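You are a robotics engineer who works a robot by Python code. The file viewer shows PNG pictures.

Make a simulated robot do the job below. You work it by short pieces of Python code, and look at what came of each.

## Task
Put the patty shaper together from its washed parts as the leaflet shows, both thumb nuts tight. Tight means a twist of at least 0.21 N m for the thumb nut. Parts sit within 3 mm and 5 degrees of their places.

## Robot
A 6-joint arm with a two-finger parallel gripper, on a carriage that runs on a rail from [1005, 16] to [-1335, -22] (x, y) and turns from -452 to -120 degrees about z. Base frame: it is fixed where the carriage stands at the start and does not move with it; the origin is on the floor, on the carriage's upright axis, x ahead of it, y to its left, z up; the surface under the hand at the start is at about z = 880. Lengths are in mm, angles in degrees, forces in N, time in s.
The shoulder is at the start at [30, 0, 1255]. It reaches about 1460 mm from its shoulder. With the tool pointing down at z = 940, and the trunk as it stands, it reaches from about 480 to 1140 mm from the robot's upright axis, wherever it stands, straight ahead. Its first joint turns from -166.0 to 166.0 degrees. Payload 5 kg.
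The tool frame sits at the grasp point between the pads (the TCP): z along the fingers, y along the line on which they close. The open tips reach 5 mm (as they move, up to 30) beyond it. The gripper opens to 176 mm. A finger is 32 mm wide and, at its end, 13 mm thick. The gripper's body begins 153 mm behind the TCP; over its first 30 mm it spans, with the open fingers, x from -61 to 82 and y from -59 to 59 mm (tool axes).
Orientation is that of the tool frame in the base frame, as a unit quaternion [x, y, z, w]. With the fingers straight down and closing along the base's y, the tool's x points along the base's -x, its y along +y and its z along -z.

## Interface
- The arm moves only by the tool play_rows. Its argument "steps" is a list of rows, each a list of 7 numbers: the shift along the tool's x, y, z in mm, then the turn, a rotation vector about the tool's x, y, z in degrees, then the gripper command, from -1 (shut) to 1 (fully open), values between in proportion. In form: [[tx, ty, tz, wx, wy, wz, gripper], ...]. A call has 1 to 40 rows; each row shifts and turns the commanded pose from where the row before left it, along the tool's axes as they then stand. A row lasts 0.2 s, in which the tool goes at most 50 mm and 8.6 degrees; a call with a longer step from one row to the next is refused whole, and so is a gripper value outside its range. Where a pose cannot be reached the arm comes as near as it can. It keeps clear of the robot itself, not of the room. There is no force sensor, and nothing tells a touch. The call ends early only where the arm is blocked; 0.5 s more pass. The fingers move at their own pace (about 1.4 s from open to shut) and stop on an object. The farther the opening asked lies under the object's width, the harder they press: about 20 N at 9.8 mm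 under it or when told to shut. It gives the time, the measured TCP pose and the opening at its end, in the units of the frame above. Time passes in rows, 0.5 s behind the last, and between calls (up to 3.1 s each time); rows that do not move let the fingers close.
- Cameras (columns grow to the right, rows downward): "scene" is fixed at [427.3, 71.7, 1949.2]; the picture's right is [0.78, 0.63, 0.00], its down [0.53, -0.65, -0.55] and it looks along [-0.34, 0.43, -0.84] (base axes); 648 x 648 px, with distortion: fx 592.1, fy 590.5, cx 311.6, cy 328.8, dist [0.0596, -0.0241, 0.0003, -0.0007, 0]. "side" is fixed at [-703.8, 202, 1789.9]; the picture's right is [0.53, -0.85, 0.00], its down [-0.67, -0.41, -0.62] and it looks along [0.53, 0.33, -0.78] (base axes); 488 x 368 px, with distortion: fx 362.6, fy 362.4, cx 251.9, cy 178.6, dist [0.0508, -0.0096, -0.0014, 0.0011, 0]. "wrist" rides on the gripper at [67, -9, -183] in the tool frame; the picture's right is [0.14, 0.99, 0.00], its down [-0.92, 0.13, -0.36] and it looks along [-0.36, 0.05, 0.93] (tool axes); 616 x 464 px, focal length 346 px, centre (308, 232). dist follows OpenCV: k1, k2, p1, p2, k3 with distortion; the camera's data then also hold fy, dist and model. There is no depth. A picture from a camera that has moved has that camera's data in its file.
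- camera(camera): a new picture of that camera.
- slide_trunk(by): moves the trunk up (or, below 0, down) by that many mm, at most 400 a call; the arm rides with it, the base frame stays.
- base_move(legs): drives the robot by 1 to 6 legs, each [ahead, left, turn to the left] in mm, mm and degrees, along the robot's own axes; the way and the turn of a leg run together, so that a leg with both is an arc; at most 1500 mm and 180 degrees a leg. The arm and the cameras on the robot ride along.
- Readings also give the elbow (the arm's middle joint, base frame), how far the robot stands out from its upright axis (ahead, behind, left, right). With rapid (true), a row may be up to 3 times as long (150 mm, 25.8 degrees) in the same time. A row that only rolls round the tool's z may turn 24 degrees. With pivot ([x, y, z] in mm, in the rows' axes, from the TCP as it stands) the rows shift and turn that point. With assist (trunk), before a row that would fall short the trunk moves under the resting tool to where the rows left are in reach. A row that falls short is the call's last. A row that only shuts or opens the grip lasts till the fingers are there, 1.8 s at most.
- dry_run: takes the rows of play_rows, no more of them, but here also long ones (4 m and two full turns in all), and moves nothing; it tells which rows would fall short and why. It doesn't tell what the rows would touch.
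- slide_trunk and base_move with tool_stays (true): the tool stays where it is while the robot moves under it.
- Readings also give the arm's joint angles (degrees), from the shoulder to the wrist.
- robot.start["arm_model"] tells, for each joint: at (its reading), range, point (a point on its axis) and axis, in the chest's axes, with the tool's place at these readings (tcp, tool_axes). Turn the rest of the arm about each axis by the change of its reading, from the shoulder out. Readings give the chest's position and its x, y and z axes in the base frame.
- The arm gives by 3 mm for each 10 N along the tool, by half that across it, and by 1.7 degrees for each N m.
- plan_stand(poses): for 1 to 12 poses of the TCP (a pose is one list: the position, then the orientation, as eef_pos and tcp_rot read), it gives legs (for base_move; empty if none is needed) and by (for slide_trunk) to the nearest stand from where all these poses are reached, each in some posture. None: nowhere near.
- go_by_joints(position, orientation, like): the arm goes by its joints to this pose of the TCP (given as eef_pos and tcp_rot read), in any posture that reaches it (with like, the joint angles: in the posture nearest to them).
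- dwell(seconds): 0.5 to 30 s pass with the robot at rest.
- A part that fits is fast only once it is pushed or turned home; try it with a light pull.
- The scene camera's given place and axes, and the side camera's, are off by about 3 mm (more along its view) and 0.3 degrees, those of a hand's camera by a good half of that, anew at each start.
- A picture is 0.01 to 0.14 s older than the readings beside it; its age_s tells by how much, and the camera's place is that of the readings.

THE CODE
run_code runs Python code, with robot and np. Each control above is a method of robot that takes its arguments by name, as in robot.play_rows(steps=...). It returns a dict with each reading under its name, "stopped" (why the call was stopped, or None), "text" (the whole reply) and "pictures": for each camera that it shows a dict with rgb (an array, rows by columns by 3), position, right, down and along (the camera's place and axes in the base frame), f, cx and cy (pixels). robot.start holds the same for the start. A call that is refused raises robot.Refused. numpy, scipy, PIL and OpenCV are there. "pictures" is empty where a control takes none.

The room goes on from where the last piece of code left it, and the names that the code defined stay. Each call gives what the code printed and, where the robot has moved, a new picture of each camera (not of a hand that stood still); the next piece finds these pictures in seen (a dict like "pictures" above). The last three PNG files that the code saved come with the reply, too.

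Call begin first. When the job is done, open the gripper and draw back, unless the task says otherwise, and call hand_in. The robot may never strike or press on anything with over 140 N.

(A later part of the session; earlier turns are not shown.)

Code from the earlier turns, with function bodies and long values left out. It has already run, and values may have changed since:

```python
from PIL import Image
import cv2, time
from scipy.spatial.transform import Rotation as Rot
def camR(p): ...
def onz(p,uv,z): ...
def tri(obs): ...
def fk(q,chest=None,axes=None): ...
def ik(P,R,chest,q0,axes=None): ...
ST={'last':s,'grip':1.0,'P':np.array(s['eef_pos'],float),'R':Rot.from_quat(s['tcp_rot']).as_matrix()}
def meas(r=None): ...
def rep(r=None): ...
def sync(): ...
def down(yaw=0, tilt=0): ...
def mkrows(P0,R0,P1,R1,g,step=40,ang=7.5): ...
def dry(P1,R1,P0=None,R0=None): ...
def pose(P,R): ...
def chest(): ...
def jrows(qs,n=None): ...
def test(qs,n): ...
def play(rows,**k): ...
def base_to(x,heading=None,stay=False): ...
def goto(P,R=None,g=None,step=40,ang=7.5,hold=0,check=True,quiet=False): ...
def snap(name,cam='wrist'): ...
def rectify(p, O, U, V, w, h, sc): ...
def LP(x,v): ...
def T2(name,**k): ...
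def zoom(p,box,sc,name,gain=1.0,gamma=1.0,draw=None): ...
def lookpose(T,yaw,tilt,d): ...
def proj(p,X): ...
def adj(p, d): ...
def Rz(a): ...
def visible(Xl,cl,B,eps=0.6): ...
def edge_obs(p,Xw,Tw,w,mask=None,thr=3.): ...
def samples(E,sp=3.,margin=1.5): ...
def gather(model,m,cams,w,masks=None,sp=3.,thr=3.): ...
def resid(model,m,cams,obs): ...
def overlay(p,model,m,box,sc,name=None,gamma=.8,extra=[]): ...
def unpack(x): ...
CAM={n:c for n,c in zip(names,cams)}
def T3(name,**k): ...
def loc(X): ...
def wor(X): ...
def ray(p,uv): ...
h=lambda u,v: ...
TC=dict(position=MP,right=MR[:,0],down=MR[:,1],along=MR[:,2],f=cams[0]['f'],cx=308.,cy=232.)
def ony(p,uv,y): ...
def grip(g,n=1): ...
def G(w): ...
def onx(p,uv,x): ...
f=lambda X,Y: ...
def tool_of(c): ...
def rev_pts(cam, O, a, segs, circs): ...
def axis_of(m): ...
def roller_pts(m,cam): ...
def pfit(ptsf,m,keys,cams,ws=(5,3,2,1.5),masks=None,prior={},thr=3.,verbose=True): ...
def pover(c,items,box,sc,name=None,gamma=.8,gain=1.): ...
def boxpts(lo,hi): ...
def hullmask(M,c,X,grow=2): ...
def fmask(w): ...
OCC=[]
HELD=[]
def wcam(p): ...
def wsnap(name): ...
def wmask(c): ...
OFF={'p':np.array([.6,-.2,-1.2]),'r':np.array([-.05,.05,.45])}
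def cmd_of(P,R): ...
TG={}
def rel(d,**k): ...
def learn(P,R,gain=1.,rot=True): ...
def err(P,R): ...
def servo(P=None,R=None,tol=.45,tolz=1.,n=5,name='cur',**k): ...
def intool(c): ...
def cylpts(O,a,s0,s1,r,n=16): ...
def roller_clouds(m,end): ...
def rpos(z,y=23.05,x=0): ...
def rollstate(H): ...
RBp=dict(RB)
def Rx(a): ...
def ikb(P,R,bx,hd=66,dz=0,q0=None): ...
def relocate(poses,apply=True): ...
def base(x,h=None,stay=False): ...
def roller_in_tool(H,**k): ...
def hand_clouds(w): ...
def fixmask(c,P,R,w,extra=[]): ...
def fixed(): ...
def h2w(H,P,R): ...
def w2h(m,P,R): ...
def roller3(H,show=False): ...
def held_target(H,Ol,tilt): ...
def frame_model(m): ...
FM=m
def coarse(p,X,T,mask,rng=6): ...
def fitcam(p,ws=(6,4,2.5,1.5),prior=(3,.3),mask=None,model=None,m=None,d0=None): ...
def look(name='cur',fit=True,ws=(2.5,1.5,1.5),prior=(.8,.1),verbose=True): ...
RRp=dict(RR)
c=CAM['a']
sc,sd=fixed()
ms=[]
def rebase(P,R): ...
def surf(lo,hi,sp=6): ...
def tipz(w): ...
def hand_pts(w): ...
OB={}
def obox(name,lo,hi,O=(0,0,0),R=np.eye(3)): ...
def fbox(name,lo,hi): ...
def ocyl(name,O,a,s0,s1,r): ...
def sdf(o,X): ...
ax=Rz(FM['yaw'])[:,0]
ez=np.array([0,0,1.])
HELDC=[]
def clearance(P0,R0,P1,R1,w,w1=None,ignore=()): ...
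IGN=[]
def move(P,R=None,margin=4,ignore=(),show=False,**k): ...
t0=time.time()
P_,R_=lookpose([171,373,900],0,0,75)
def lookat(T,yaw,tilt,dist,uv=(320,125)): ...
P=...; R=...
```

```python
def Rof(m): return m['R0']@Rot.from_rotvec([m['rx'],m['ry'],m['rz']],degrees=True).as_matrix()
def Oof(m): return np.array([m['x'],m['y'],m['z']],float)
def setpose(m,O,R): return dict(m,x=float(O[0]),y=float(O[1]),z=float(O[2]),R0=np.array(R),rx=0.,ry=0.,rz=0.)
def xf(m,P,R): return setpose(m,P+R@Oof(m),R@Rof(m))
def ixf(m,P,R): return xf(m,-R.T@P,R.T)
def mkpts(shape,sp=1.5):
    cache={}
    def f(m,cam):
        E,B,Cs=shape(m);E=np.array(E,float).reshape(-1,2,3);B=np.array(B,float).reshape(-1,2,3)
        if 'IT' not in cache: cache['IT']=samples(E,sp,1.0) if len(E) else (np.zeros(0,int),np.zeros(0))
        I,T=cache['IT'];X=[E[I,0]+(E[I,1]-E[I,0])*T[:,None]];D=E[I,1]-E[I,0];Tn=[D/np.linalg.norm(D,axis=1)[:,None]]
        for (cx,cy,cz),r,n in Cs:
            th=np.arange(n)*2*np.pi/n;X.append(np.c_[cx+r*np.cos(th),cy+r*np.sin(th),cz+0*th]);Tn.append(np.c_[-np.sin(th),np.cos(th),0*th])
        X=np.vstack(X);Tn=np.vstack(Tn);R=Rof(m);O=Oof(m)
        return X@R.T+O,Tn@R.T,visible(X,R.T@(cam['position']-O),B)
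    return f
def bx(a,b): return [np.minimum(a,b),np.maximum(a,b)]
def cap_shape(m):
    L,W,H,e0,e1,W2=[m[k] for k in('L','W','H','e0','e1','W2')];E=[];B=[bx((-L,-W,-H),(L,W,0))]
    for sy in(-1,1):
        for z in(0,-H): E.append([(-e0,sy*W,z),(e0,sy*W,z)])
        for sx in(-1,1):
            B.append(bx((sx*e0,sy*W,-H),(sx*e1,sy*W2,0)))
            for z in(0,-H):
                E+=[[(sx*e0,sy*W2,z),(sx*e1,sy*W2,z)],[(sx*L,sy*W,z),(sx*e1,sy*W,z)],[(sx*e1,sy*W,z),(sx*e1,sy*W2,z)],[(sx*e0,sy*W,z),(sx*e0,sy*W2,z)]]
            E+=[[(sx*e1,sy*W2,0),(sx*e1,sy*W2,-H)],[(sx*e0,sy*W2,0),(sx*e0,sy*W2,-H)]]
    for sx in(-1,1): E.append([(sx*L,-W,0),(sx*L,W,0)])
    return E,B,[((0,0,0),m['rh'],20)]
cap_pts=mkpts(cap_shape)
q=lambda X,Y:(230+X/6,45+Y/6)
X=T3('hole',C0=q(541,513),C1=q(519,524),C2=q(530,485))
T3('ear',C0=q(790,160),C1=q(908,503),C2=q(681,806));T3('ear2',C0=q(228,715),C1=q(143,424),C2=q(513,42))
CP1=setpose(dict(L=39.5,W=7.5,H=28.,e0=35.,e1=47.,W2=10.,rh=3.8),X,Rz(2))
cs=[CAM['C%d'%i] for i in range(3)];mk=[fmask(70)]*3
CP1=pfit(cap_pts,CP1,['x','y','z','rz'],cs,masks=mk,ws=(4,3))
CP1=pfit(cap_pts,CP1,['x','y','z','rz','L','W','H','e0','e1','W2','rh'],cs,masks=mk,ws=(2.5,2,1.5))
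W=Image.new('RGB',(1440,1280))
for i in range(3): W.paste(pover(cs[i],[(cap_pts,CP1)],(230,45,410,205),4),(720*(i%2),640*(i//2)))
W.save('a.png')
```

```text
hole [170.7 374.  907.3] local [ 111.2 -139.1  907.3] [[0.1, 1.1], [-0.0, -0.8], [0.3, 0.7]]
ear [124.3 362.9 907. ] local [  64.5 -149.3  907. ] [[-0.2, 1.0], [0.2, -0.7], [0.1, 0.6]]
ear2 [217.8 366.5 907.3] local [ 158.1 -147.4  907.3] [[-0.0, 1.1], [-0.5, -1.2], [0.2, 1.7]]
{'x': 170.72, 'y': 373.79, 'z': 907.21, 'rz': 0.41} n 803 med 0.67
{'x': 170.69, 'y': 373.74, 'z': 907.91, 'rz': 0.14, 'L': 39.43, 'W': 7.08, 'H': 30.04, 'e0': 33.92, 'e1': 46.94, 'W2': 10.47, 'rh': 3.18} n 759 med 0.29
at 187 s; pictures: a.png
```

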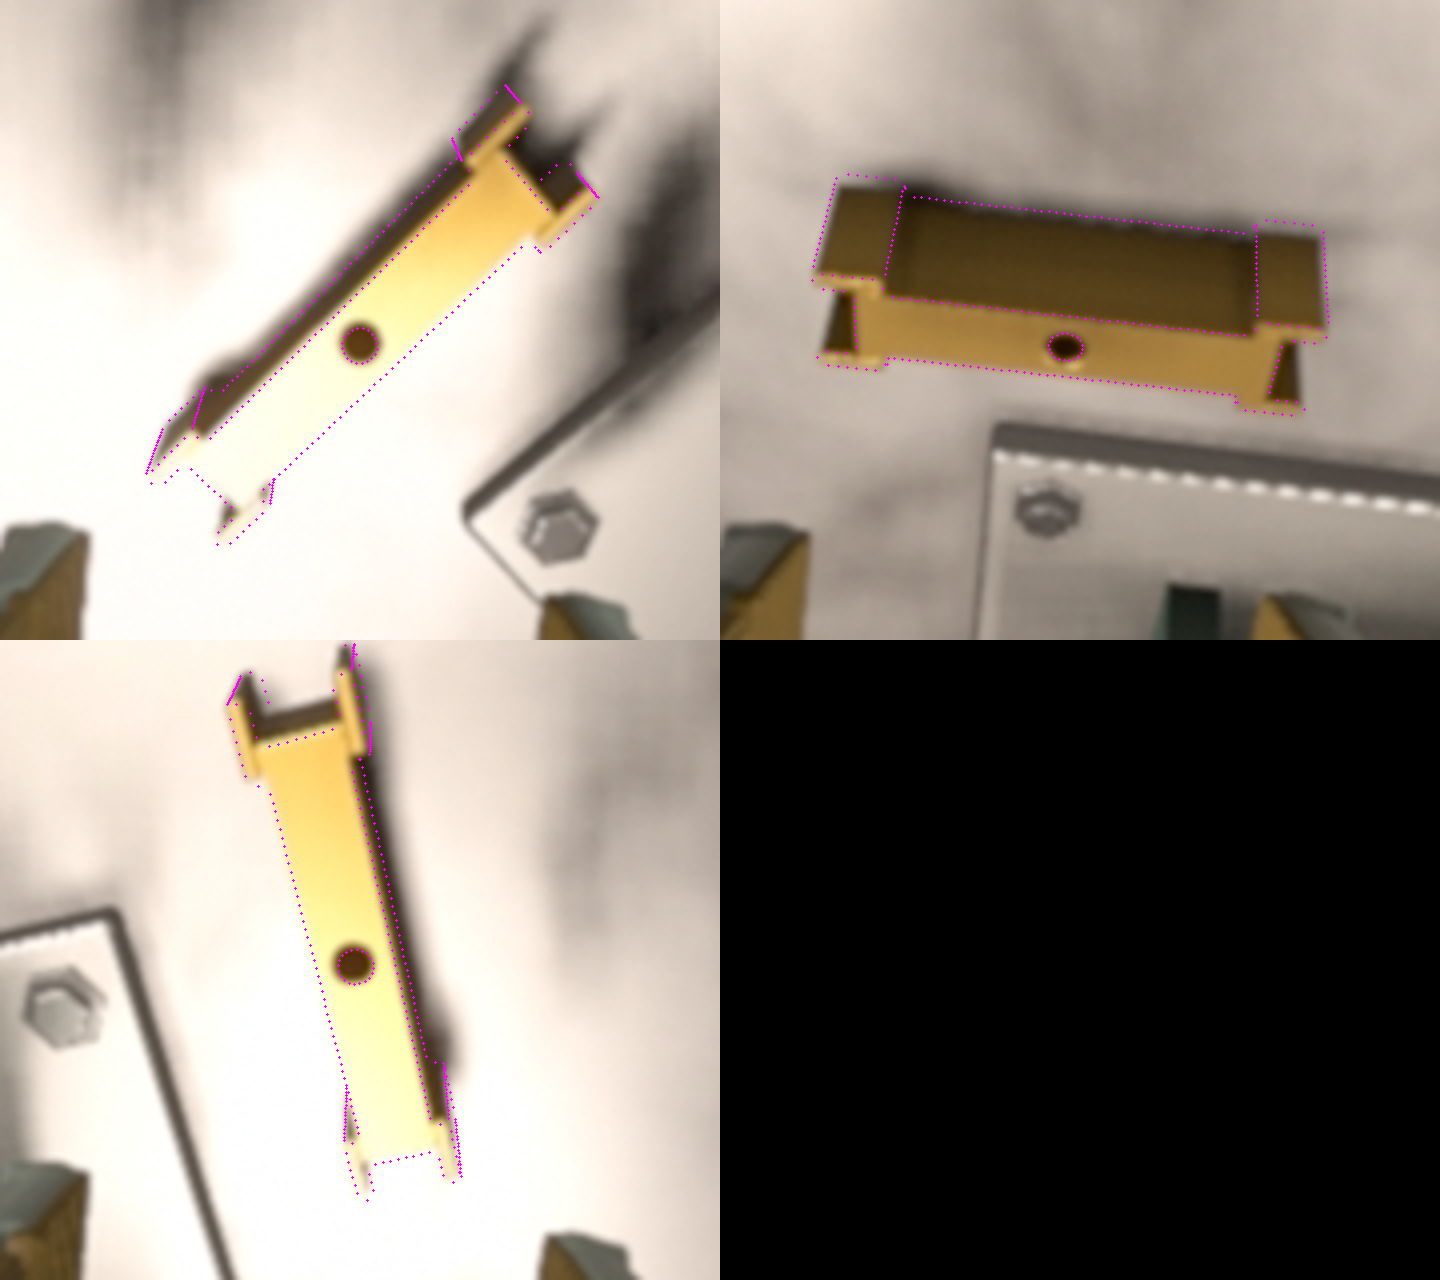

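```python
CAPD={k:CP1[k] for k in('L','W','H','e0','e1','W2','rh')};CAPD.update(H=28.,W=7.1,rh=3.5,W2=10.4)
CP1.update(CAPD)
def fit_tool(ptsf,H,keys,prior={},ws=(3,2,1.5),name='a',mask=None):
    c=wsnap(name);t=intool(c)
    return pfit(ptsf,H,keys,[t],masks=[fmask(c['open']) if mask is None else mask],prior=prior,ws=ws),t,c
def show(m): return np.round(Oof(m),2).tolist(),np.round(Rot.from_matrix(Rof(m)).as_euler('xyz',degrees=True),2).tolist()
def grasp_cap(CP,name,yaw):
    R=down(yaw);O=Oof(CP);T=O+[0,0,18.7]-R[:,0]*.9
    move(T+[0,0,70],R,g=G(36),margin=10);move(T+[0,0,22],R,hold=1,ignore=[name])
    for dz in(22,0):
        c=wsnap('a');P,Rt=tool_of(c)
        m=pfit(cap_pts,CP,['x','y','rz'],[c],masks=[fmask(36)],ws=(3,2,1.5),verbose=False)
        H=ixf(m,P,Rt);print('cap in tool',show(H))
        if dz:
            d=Rt@np.array([H['x']-.9,H['y'],0]);move(TG['P']+d+[0,0,-22-(P[2]-TG['P'][2])*.7],step=8,hold=1,ignore=[name])
    return H,c
move([175,370,1010],down(80),margin=10)
H,c=grasp_cap(CP1,'cap1',0.2)
pover(intool(c),[(cap_pts,H)],(200,100,420,330),4,'a.png')
```

```text
cap in tool ([-2.65, 1.13, 40.87], [179.8, 0.02, 178.24])
cap in tool ([3.21, -1.93, 19.57], [179.84, 0.1, 178.34])
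at 195 s; pictures: scene, wrist, side, a.png
```

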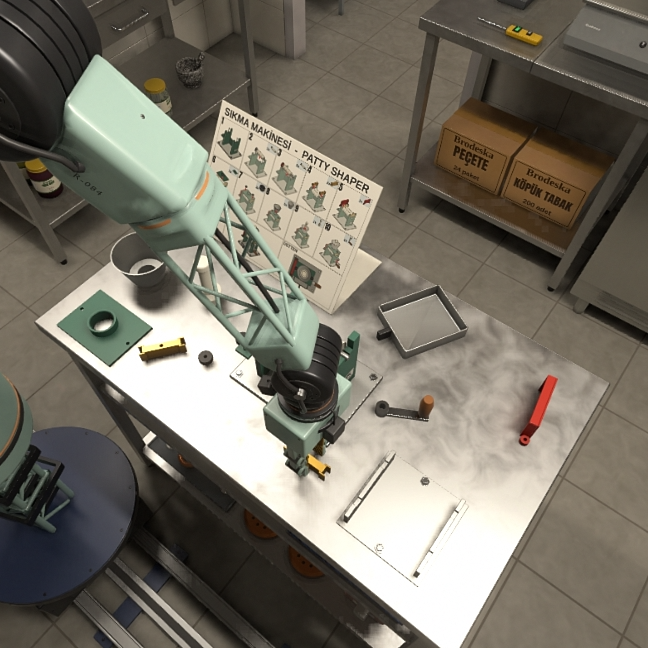

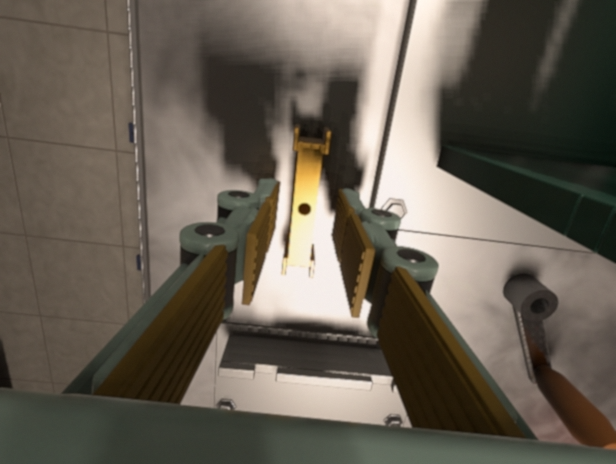

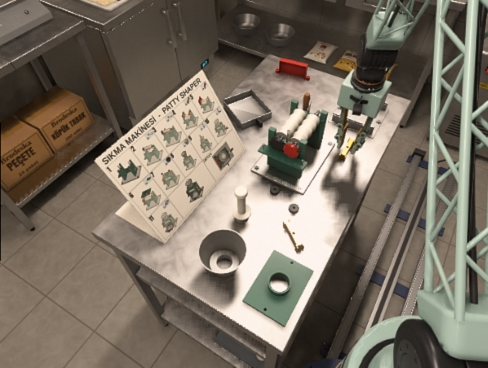

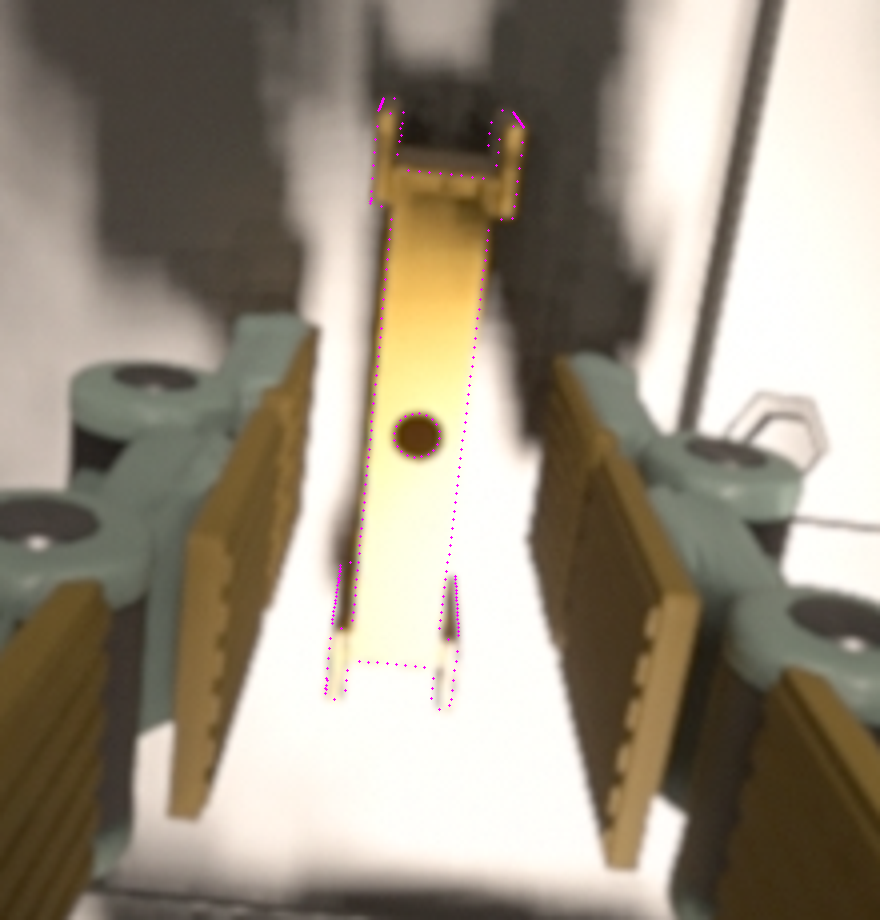

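```python
rep();P,R=tool_of(c);print(err(P,R),OFF)
for d in [(0,0,0),(0,0,6),(0,0,-6)]:
    rel(d,ignore=['cap1']);c=wsnap('a');P,R=tool_of(c);print(err(P,R));rep()
```

```text
t 194.5 pos [173.1 376.2 925. ] cmd [175.1 374.9 926.5] drot [0.11, 0.0, 0.14] open 36.2 q [84.1, 46.8, 0.0, 108.0, 0.5, 25.2, 27.6] stop None
(array([-1.4,  0.4,  1. ]), array([ 0.2,  0.1, -0. ])) {'p': array([0., 0., 0.]), 'r': array([0., 0., 0.])}
(array([-1.6,  0.4,  1.3]), array([ 0.2,  0. , -0. ]))
t 194.8 pos [173.  376.1 925.4] cmd [175.1 374.9 926.5] drot [0.11, -0.11, 0.14] open 36.2 q [84.1, 46.8, 0.0, 108.1, 0.5, 25.0, 27.6] stop None
(array([-0.9,  0.6, -0.4]), array([ 0.2, -0. ,  0.1]))
t 195.4 pos [173.3 375.3 931.4] cmd [175.1 374.9 932.5] drot [0.11, -0.11, 0.14] open 36.2 q [84.1, 46.3, 0.0, 108.2, 0.5, 25.4, 27.6] stop None
(array([-1.8,  1.9, -0.8]), array([0.2, 0. , 0.2]))
t 196.0 pos [172.8 375.  926.4] cmd [175.1 374.9 926.5] drot [0.11, 0.0, 0.14] open 36.2 q [84.1, 46.8, 0.0, 108.1, 0.5, 25.1, 27.6] stop None
at 196 s; pictures: scene, wrist, side
```

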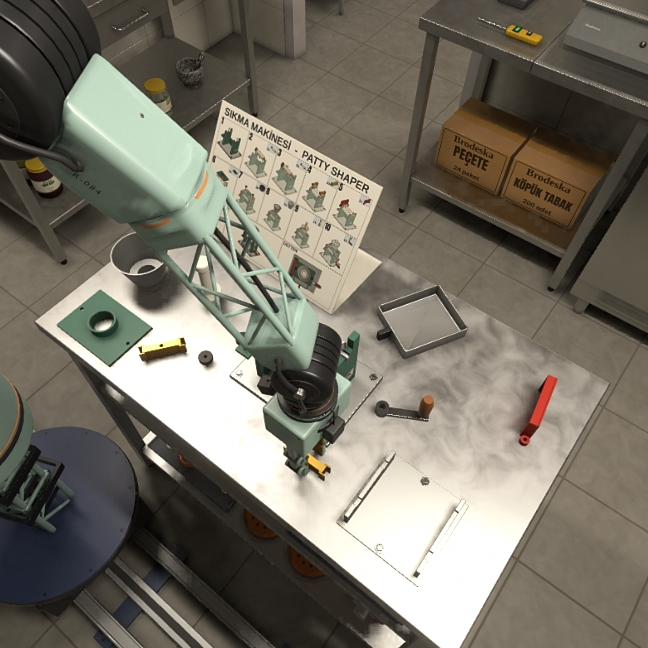

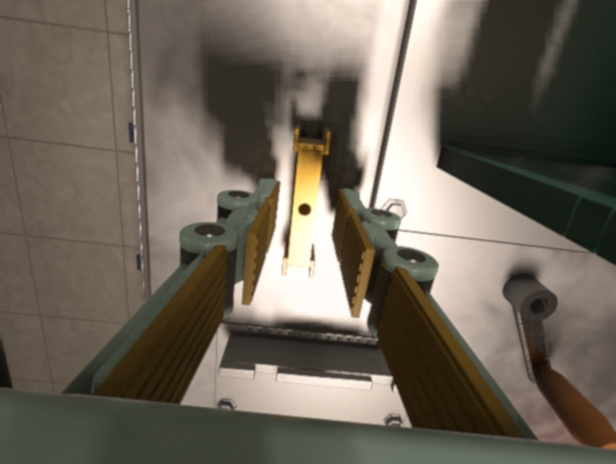

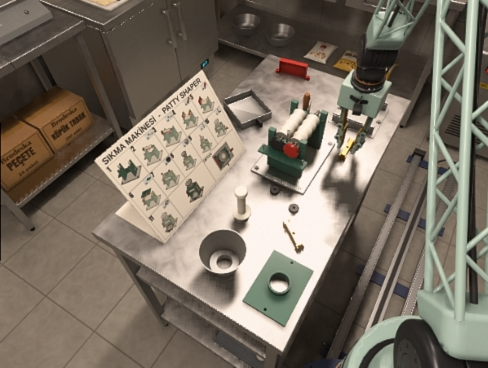

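```python
move(TG['P']+[-2.0,-1.7,0],down(2.0),ignore=['cap1'],hold=1)
c=wsnap('a');P,Rt=tool_of(c);m=pfit(cap_pts,CP1,['x','y','rz'],[c],masks=[fmask(36)],ws=(3,2,1.5),verbose=False);H=ixf(m,P,Rt);print(show(H))
print(grip(-1));del OB['cap1']
rel([0,0,20],step=10);rel([0,0,60],hold=1)
H0=setpose(H,[H['x'],0,H['z']],np.diag([-1.,1,-1]))
HC,t,c=fit_tool(cap_pts,H0,['x','y','z','rx','ry','rz'],prior={'z':.7,'rx':.5,'ry':1},mask=None);print(show(HC))
pover(t,[(cap_pts,HC)],(200,100,420,330),4,'a.png')
```

```text
([0.97, -0.26, 18.39], [179.67, -0.07, 179.65])
13.9
{'x': 0.79, 'y': 0.32, 'z': 18.84, 'rx': 0.17, 'ry': -0.94, 'rz': 0.79} n 88 med 0.26
([0.79, 0.32, 18.84], [-179.83, 0.94, 179.22])
at 199 s; pictures: scene, wrist, side, a.png
```

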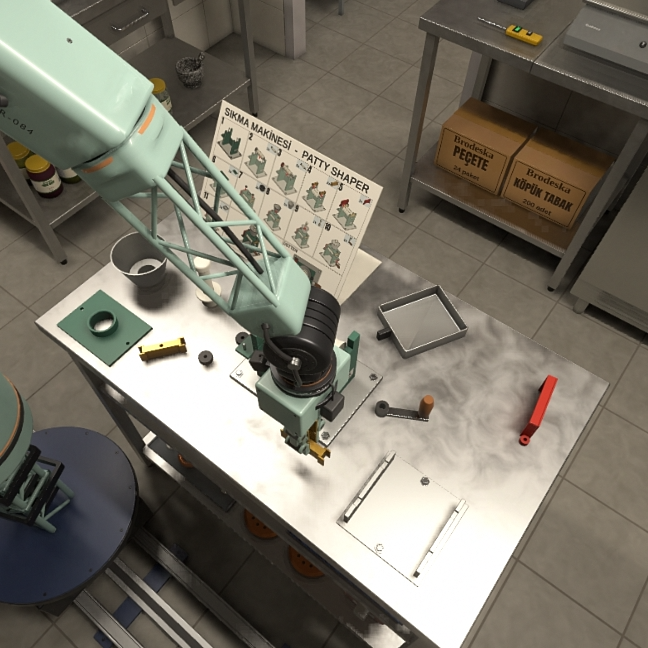

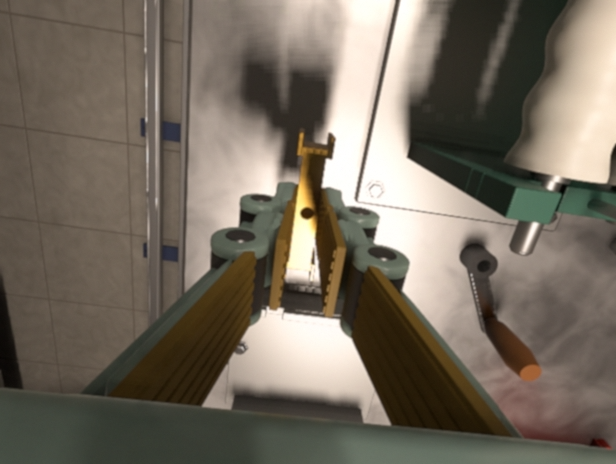

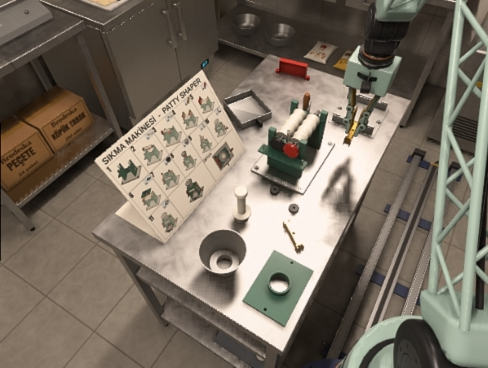

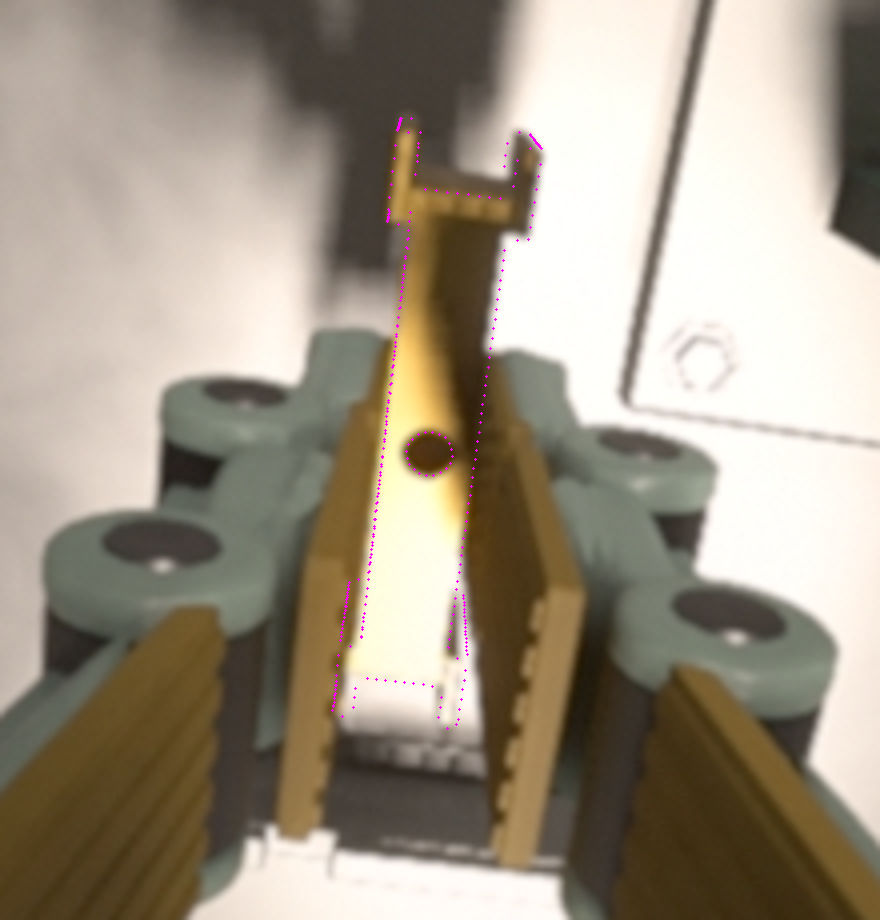

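```python
HC=setpose(HC,[.85,.1,18.6],np.diag([-1.,1,-1]))
def cap_cloud(H): 
    X=np.vstack([surf((-39.5,-7,-28),(39.5,7,0),5)]+[surf(*bx((sx*34,sy*7.8,-28),(sx*47,sy*10.4,0)),5) for sx in(-1,1) for sy in(-1,1)]);return X@Rof(H).T+Oof(H)
HELDC[:]=[cap_cloud(HC)];HELD[:]=[cap_cloud(HC)]
def tool_for(H,O,Rw):
    R=Rw@Rof(H).T;return np.array(O)-R@Oof(H),R
def approach(P,R,dzs,tol=.35,tries=4,ignore=(),direction=(0,0,1.),**k):
    # come down along -direction through the stand-offs dzs, correcting on the way
    u=np.array(direction,float);lat=lambda e:e-u*(e@u)
    def step(dz,gain):
        move(P+u*dz,R,hold=1,step=15,ignore=ignore,margin=1.5);Pt,Rt=look(verbose=False,**k);e,er=err(Pt,Rt)
        print(' dz',dz,'err',np.round(e,2).tolist(),np.round(er,2).tolist(),ST['fit']);return Pt,Rt,e,er
    for i,dz in enumerate(dzs):
        Pt,Rt,e,er=step(dz,1)
        if i<len(dzs)-1: learn(Pt,Rt,1. if i==0 else .75)
    for j in range(tries):
        if np.linalg.norm(lat(e))<tol and np.abs(er).max()<.35: break
        learn(Pt,Rt,.7);move(P+u*(dzs[-1]+5),R,ignore=ignore,margin=1.5);Pt,Rt,e,er=step(dzs[-1],1)
    return Pt,Rt
Pc,Rc=tool_for(HC,wor([72.05,0,1070.7+28]),Rz(FM['yaw']+90))
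move([171,373,1150]);move(Pc+[0,-40,40],Rc,margin=10)
P,R=approach(Pc,Rc,[25,15,8,3])
W_=xf(HC,P,R);print(loc(Oof(W_)),loc(Oof(W_)-28*Rof(W_)[:,2]))
sc,sd=fixed();pover(sc,[(cap_pts,W_)],(290,290,400,400),9,'a.png');overlay(CAM['cur'],frame_model,FM,(170,30,550,380),3,'b.png')
```

```text
dz 25 err [-2.57, -0.53, 0.78] [-0.05, 0.14, -0.15] ([0.88, 0.81, 0.1], 200, np.float64(0.25))
 dz 15 err [1.08, -1.01, 0.4] [0.33, -0.15, -0.05] ([0.05, -0.07, -0.28], 196, np.float64(0.23))
 dz 8 err [-0.94, 0.98, -0.02] [0.04, 0.17, -0.04] ([0.26, 0.28, -0.71], 189, np.float64(0.24))
 dz 3 err [0.62, 0.63, 0.4] [0.06, 0.25, -0.03] ([-0.35, -0.02, -0.54], 189, np.float64(0.26))
 dz 3 err [-0.16, 0.58, -0.42] [0.05, -0.19, 0.24] ([0.51, 0.78, -0.14], 190, np.float64(0.24))
 dz 3 err [0.77, -0.88, -0.7] [0.09, -0.22, 0.22] ([0.16, 0.26, 0.69], 200, np.float64(0.31))
 dz 3 err [-0.54, -0.2, -0.48] [-0.02, -0.2, -0.22] ([-0.31, 0.53, 0.44], 197, np.float64(0.22))
 dz 3 err [0.16, -0.5, 0.05] [-0.16, -0.02, 0.08] ([0.43, 0.35, -0.28], 197, np.float64(0.25))
[  72.2   -0.6 1101.8] [  72.2   -0.6 1073.8]
at 211 s; pictures: scene, wrist, side, a.png, b.png
```

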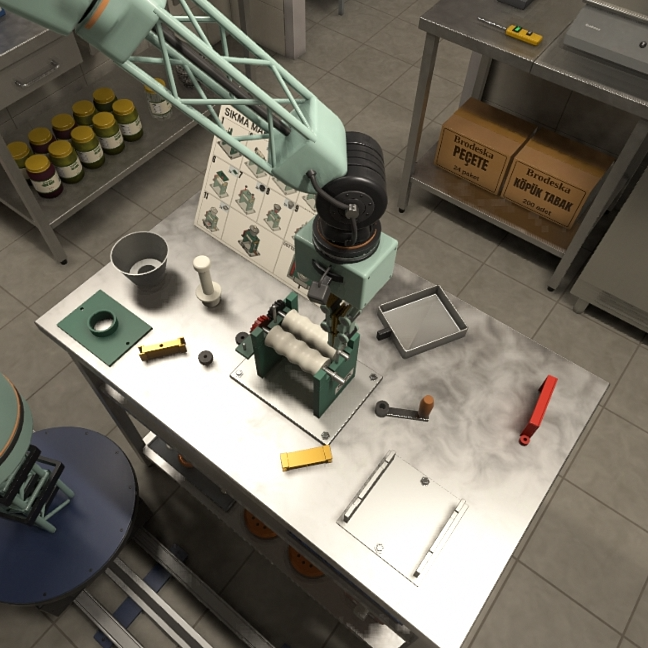

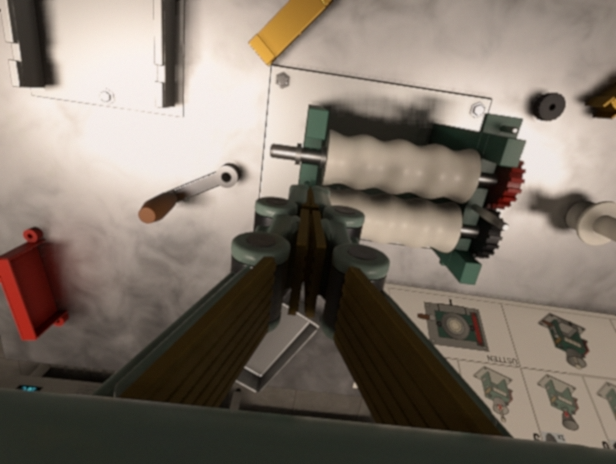

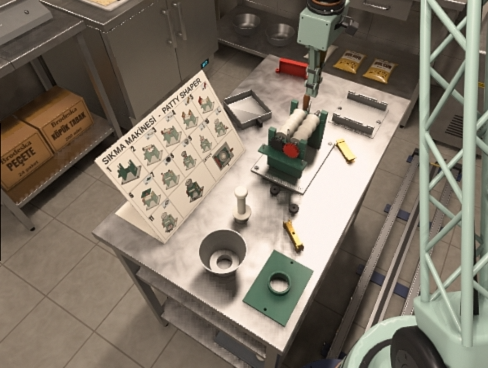

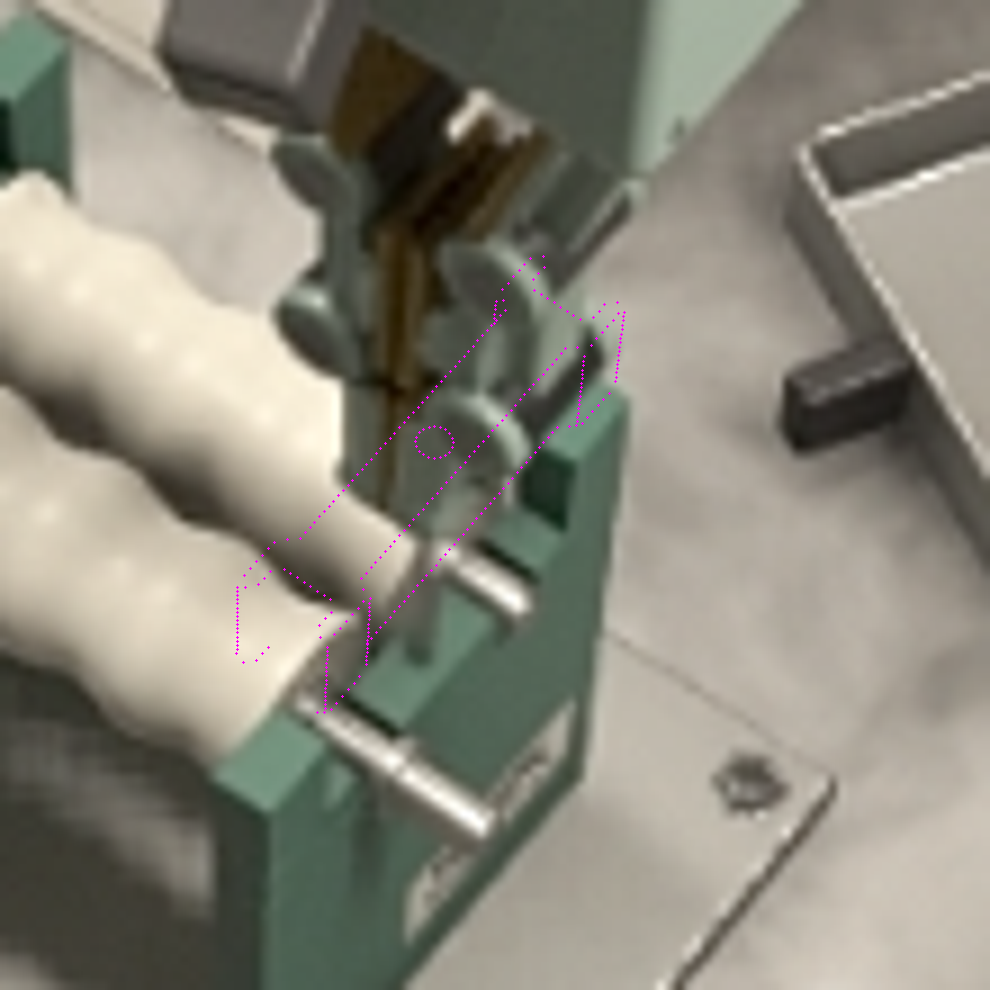

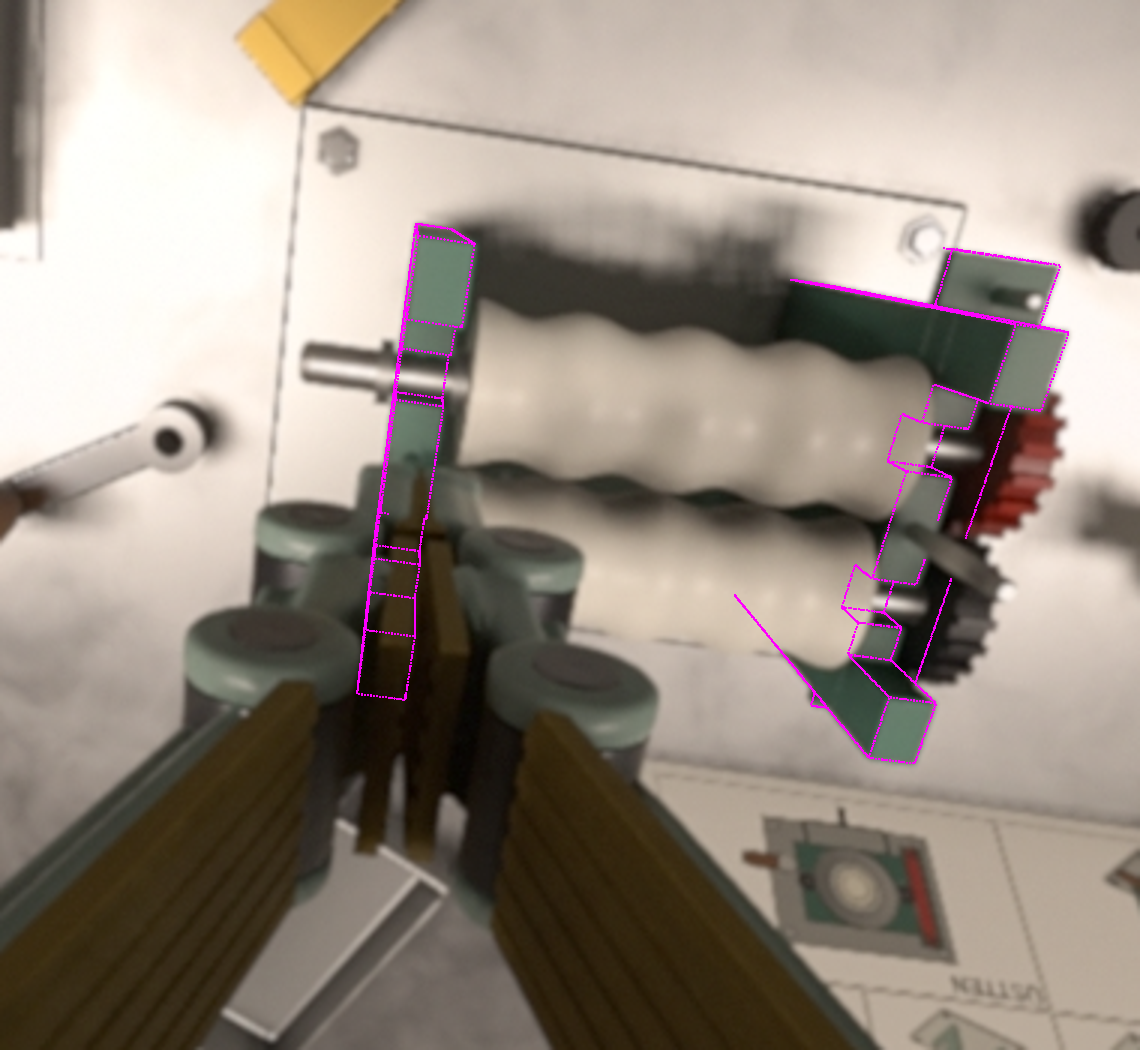

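```python
HELDC.clear();HELD.clear();rep()
sc,sd=fixed()
a_,b_=onz(sc,(281.5,462),897),onz(sc,(331.5,452.5),897);print(a_,b_);Cc=(a_+b_)/2;yw=np.degrees(np.arctan2(*(b_-a_)[[1,0]]));print(Cc,yw)
obox('cap1',(-50,-17,870),(50,17,905),(Cc[0],Cc[1],0),Rz(yw))
rel([0,0,30]);move([190,370,1110],down(100),g=G(70))
for i,(y_,tl,d) in enumerate([(yw+90,40,290),(yw,5,280),(yw-90,35,330)]):
    P,R=lookat([Cc[0],Cc[1],892],y_,tl,d)
    try:
        move(P,R,hold=2,margin=12,show=True);wsnap('C%d'%i);print(P)
        zoom(CAM['C%d'%i],(230,45,410,205),6,'abc'[i]+'.png',gamma=.8)
    except RuntimeError as e: print(i,e)
```

```text
t 211.5 pos [ 130.1  511.3 1120.7] cmd [ 131.2  513.7 1120.1] drot [0.19, -0.09, -0.1] open 0.2 q [73.6, 36.1, 0.0, 98.7, -0.1, 45.4, -52.1] stop None
[138.9 339.9 897. ] [199.3 412.4 897. ]
[169.1 376.1 897. ] 50.17237816387924
clear [(66.0, 'cap1'), (73.2, 'rack'), (74.1, 'wallR'), (74.5, 'postFR')]
[ 196.1  358.9 1003.8]
clear [(12.8, 'postFR'), (13.1, 'wallR'), (24.6, 'shaftF'), (36.2, 'rollerF')]
[197.3 404.3 991.9]
clear [(-6.9, 'postFR'), (-6.3, 'wallR'), (9.9, 'rollerF'), (14.2, 'shaftF')]
2 too near: [(-6.9, 'postFR'), (-6.3, 'wallR'), (9.9, 'rollerF'), (14.2, 'shaftF')]
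at 220 s; pictures: scene, wrist, side, a.png, b.png
```

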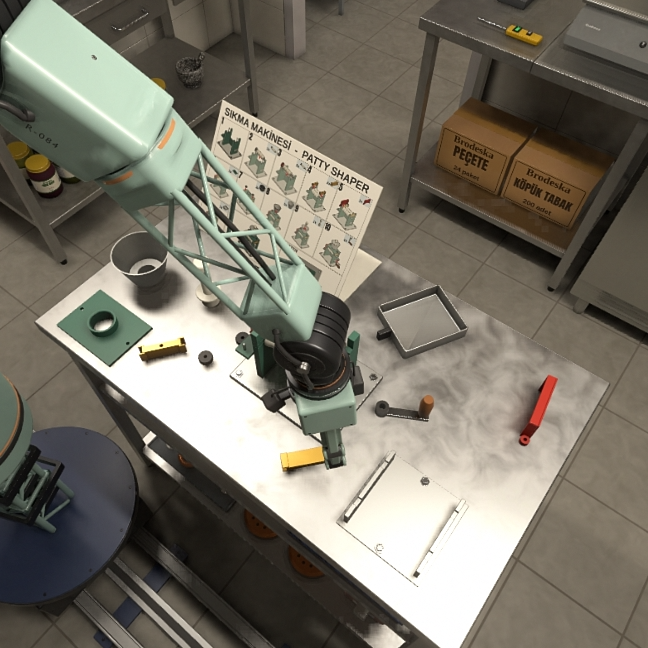

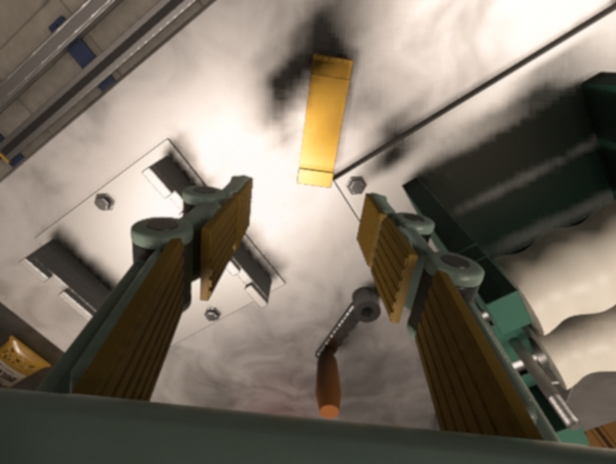

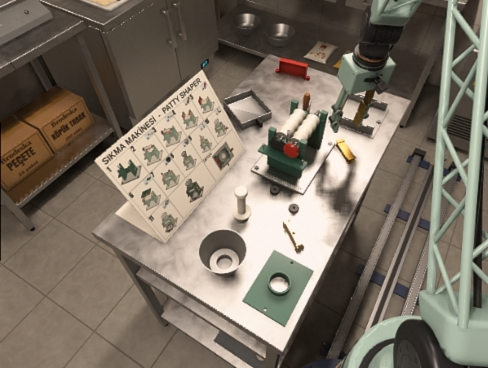

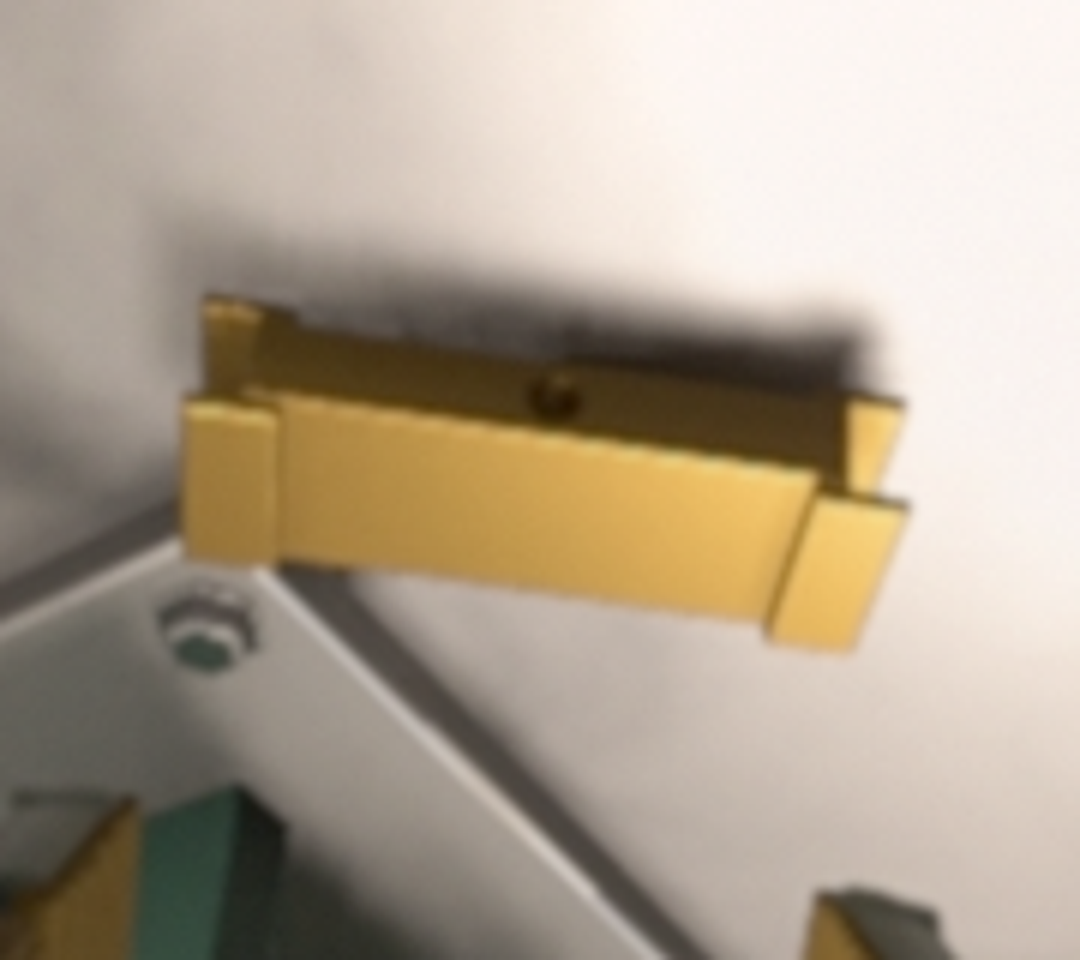

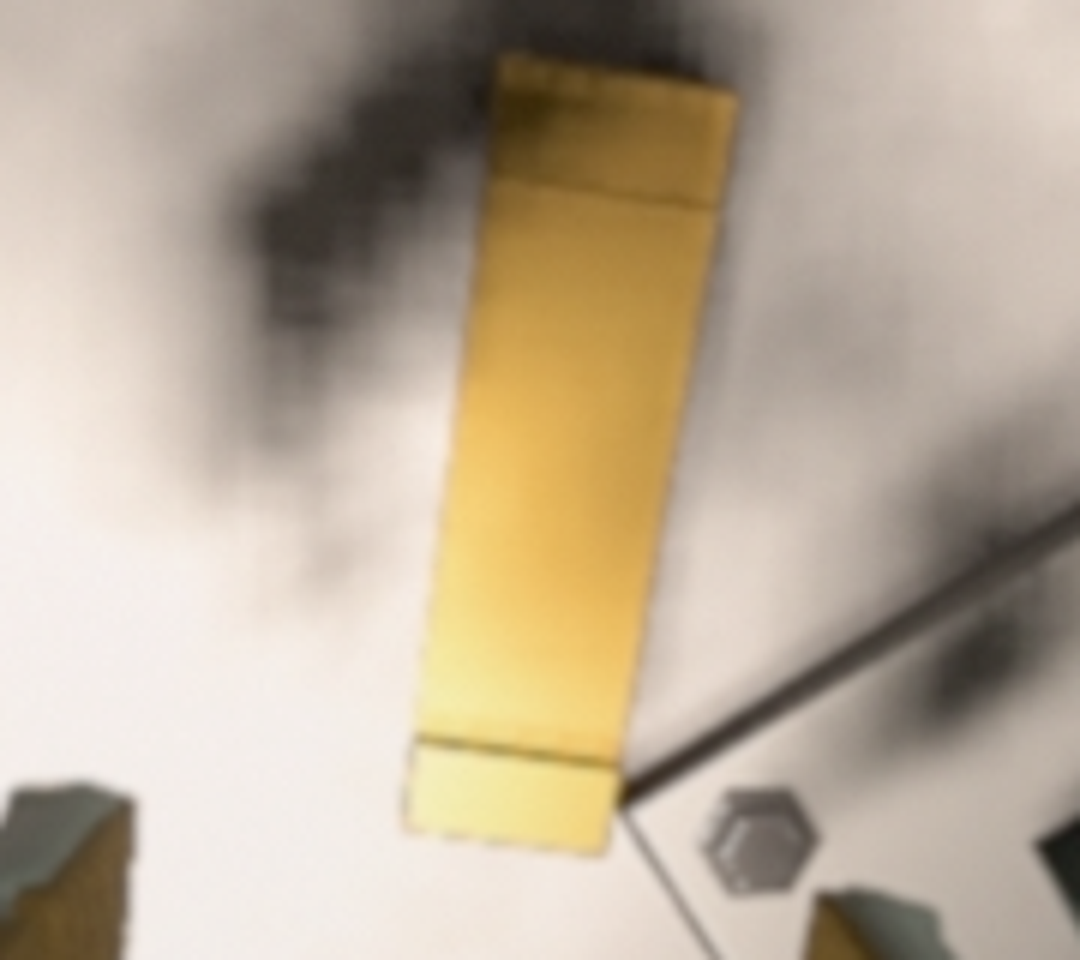

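```python
for i,(y_,tl,d,uv) in enumerate([(yw+90,55,255,(320,140)),(yw+55,52,255,(320,140))]):
    P,R=lookat([Cc[0],Cc[1],892],y_,tl,d,uv)
    try:
        if i==0: move([215,350,1030],down(yw+80,20),margin=10)
        move(P,R,hold=2,margin=12,show=True);wsnap('C%d'%(i+2));print(P)
        zoom(CAM['C%d'%(i+2)],(230,85,410,195),8,'abc'[i]+'.png',gamma=.7)
    except RuntimeError as e: print(i,e)
```

```text
clear [(29.3, 'cap1'), (38.0, 'rack'), (54.1, 'table'), (57.1, 'base')]
[198.3 357.  964.9]
clear [(29.3, 'cap1'), (37.8, 'rack'), (54.1, 'table'), (57.1, 'base')]
[181.  347.5 966.6]
at 226 s; pictures: scene, wrist, side, a.png, b.png
```

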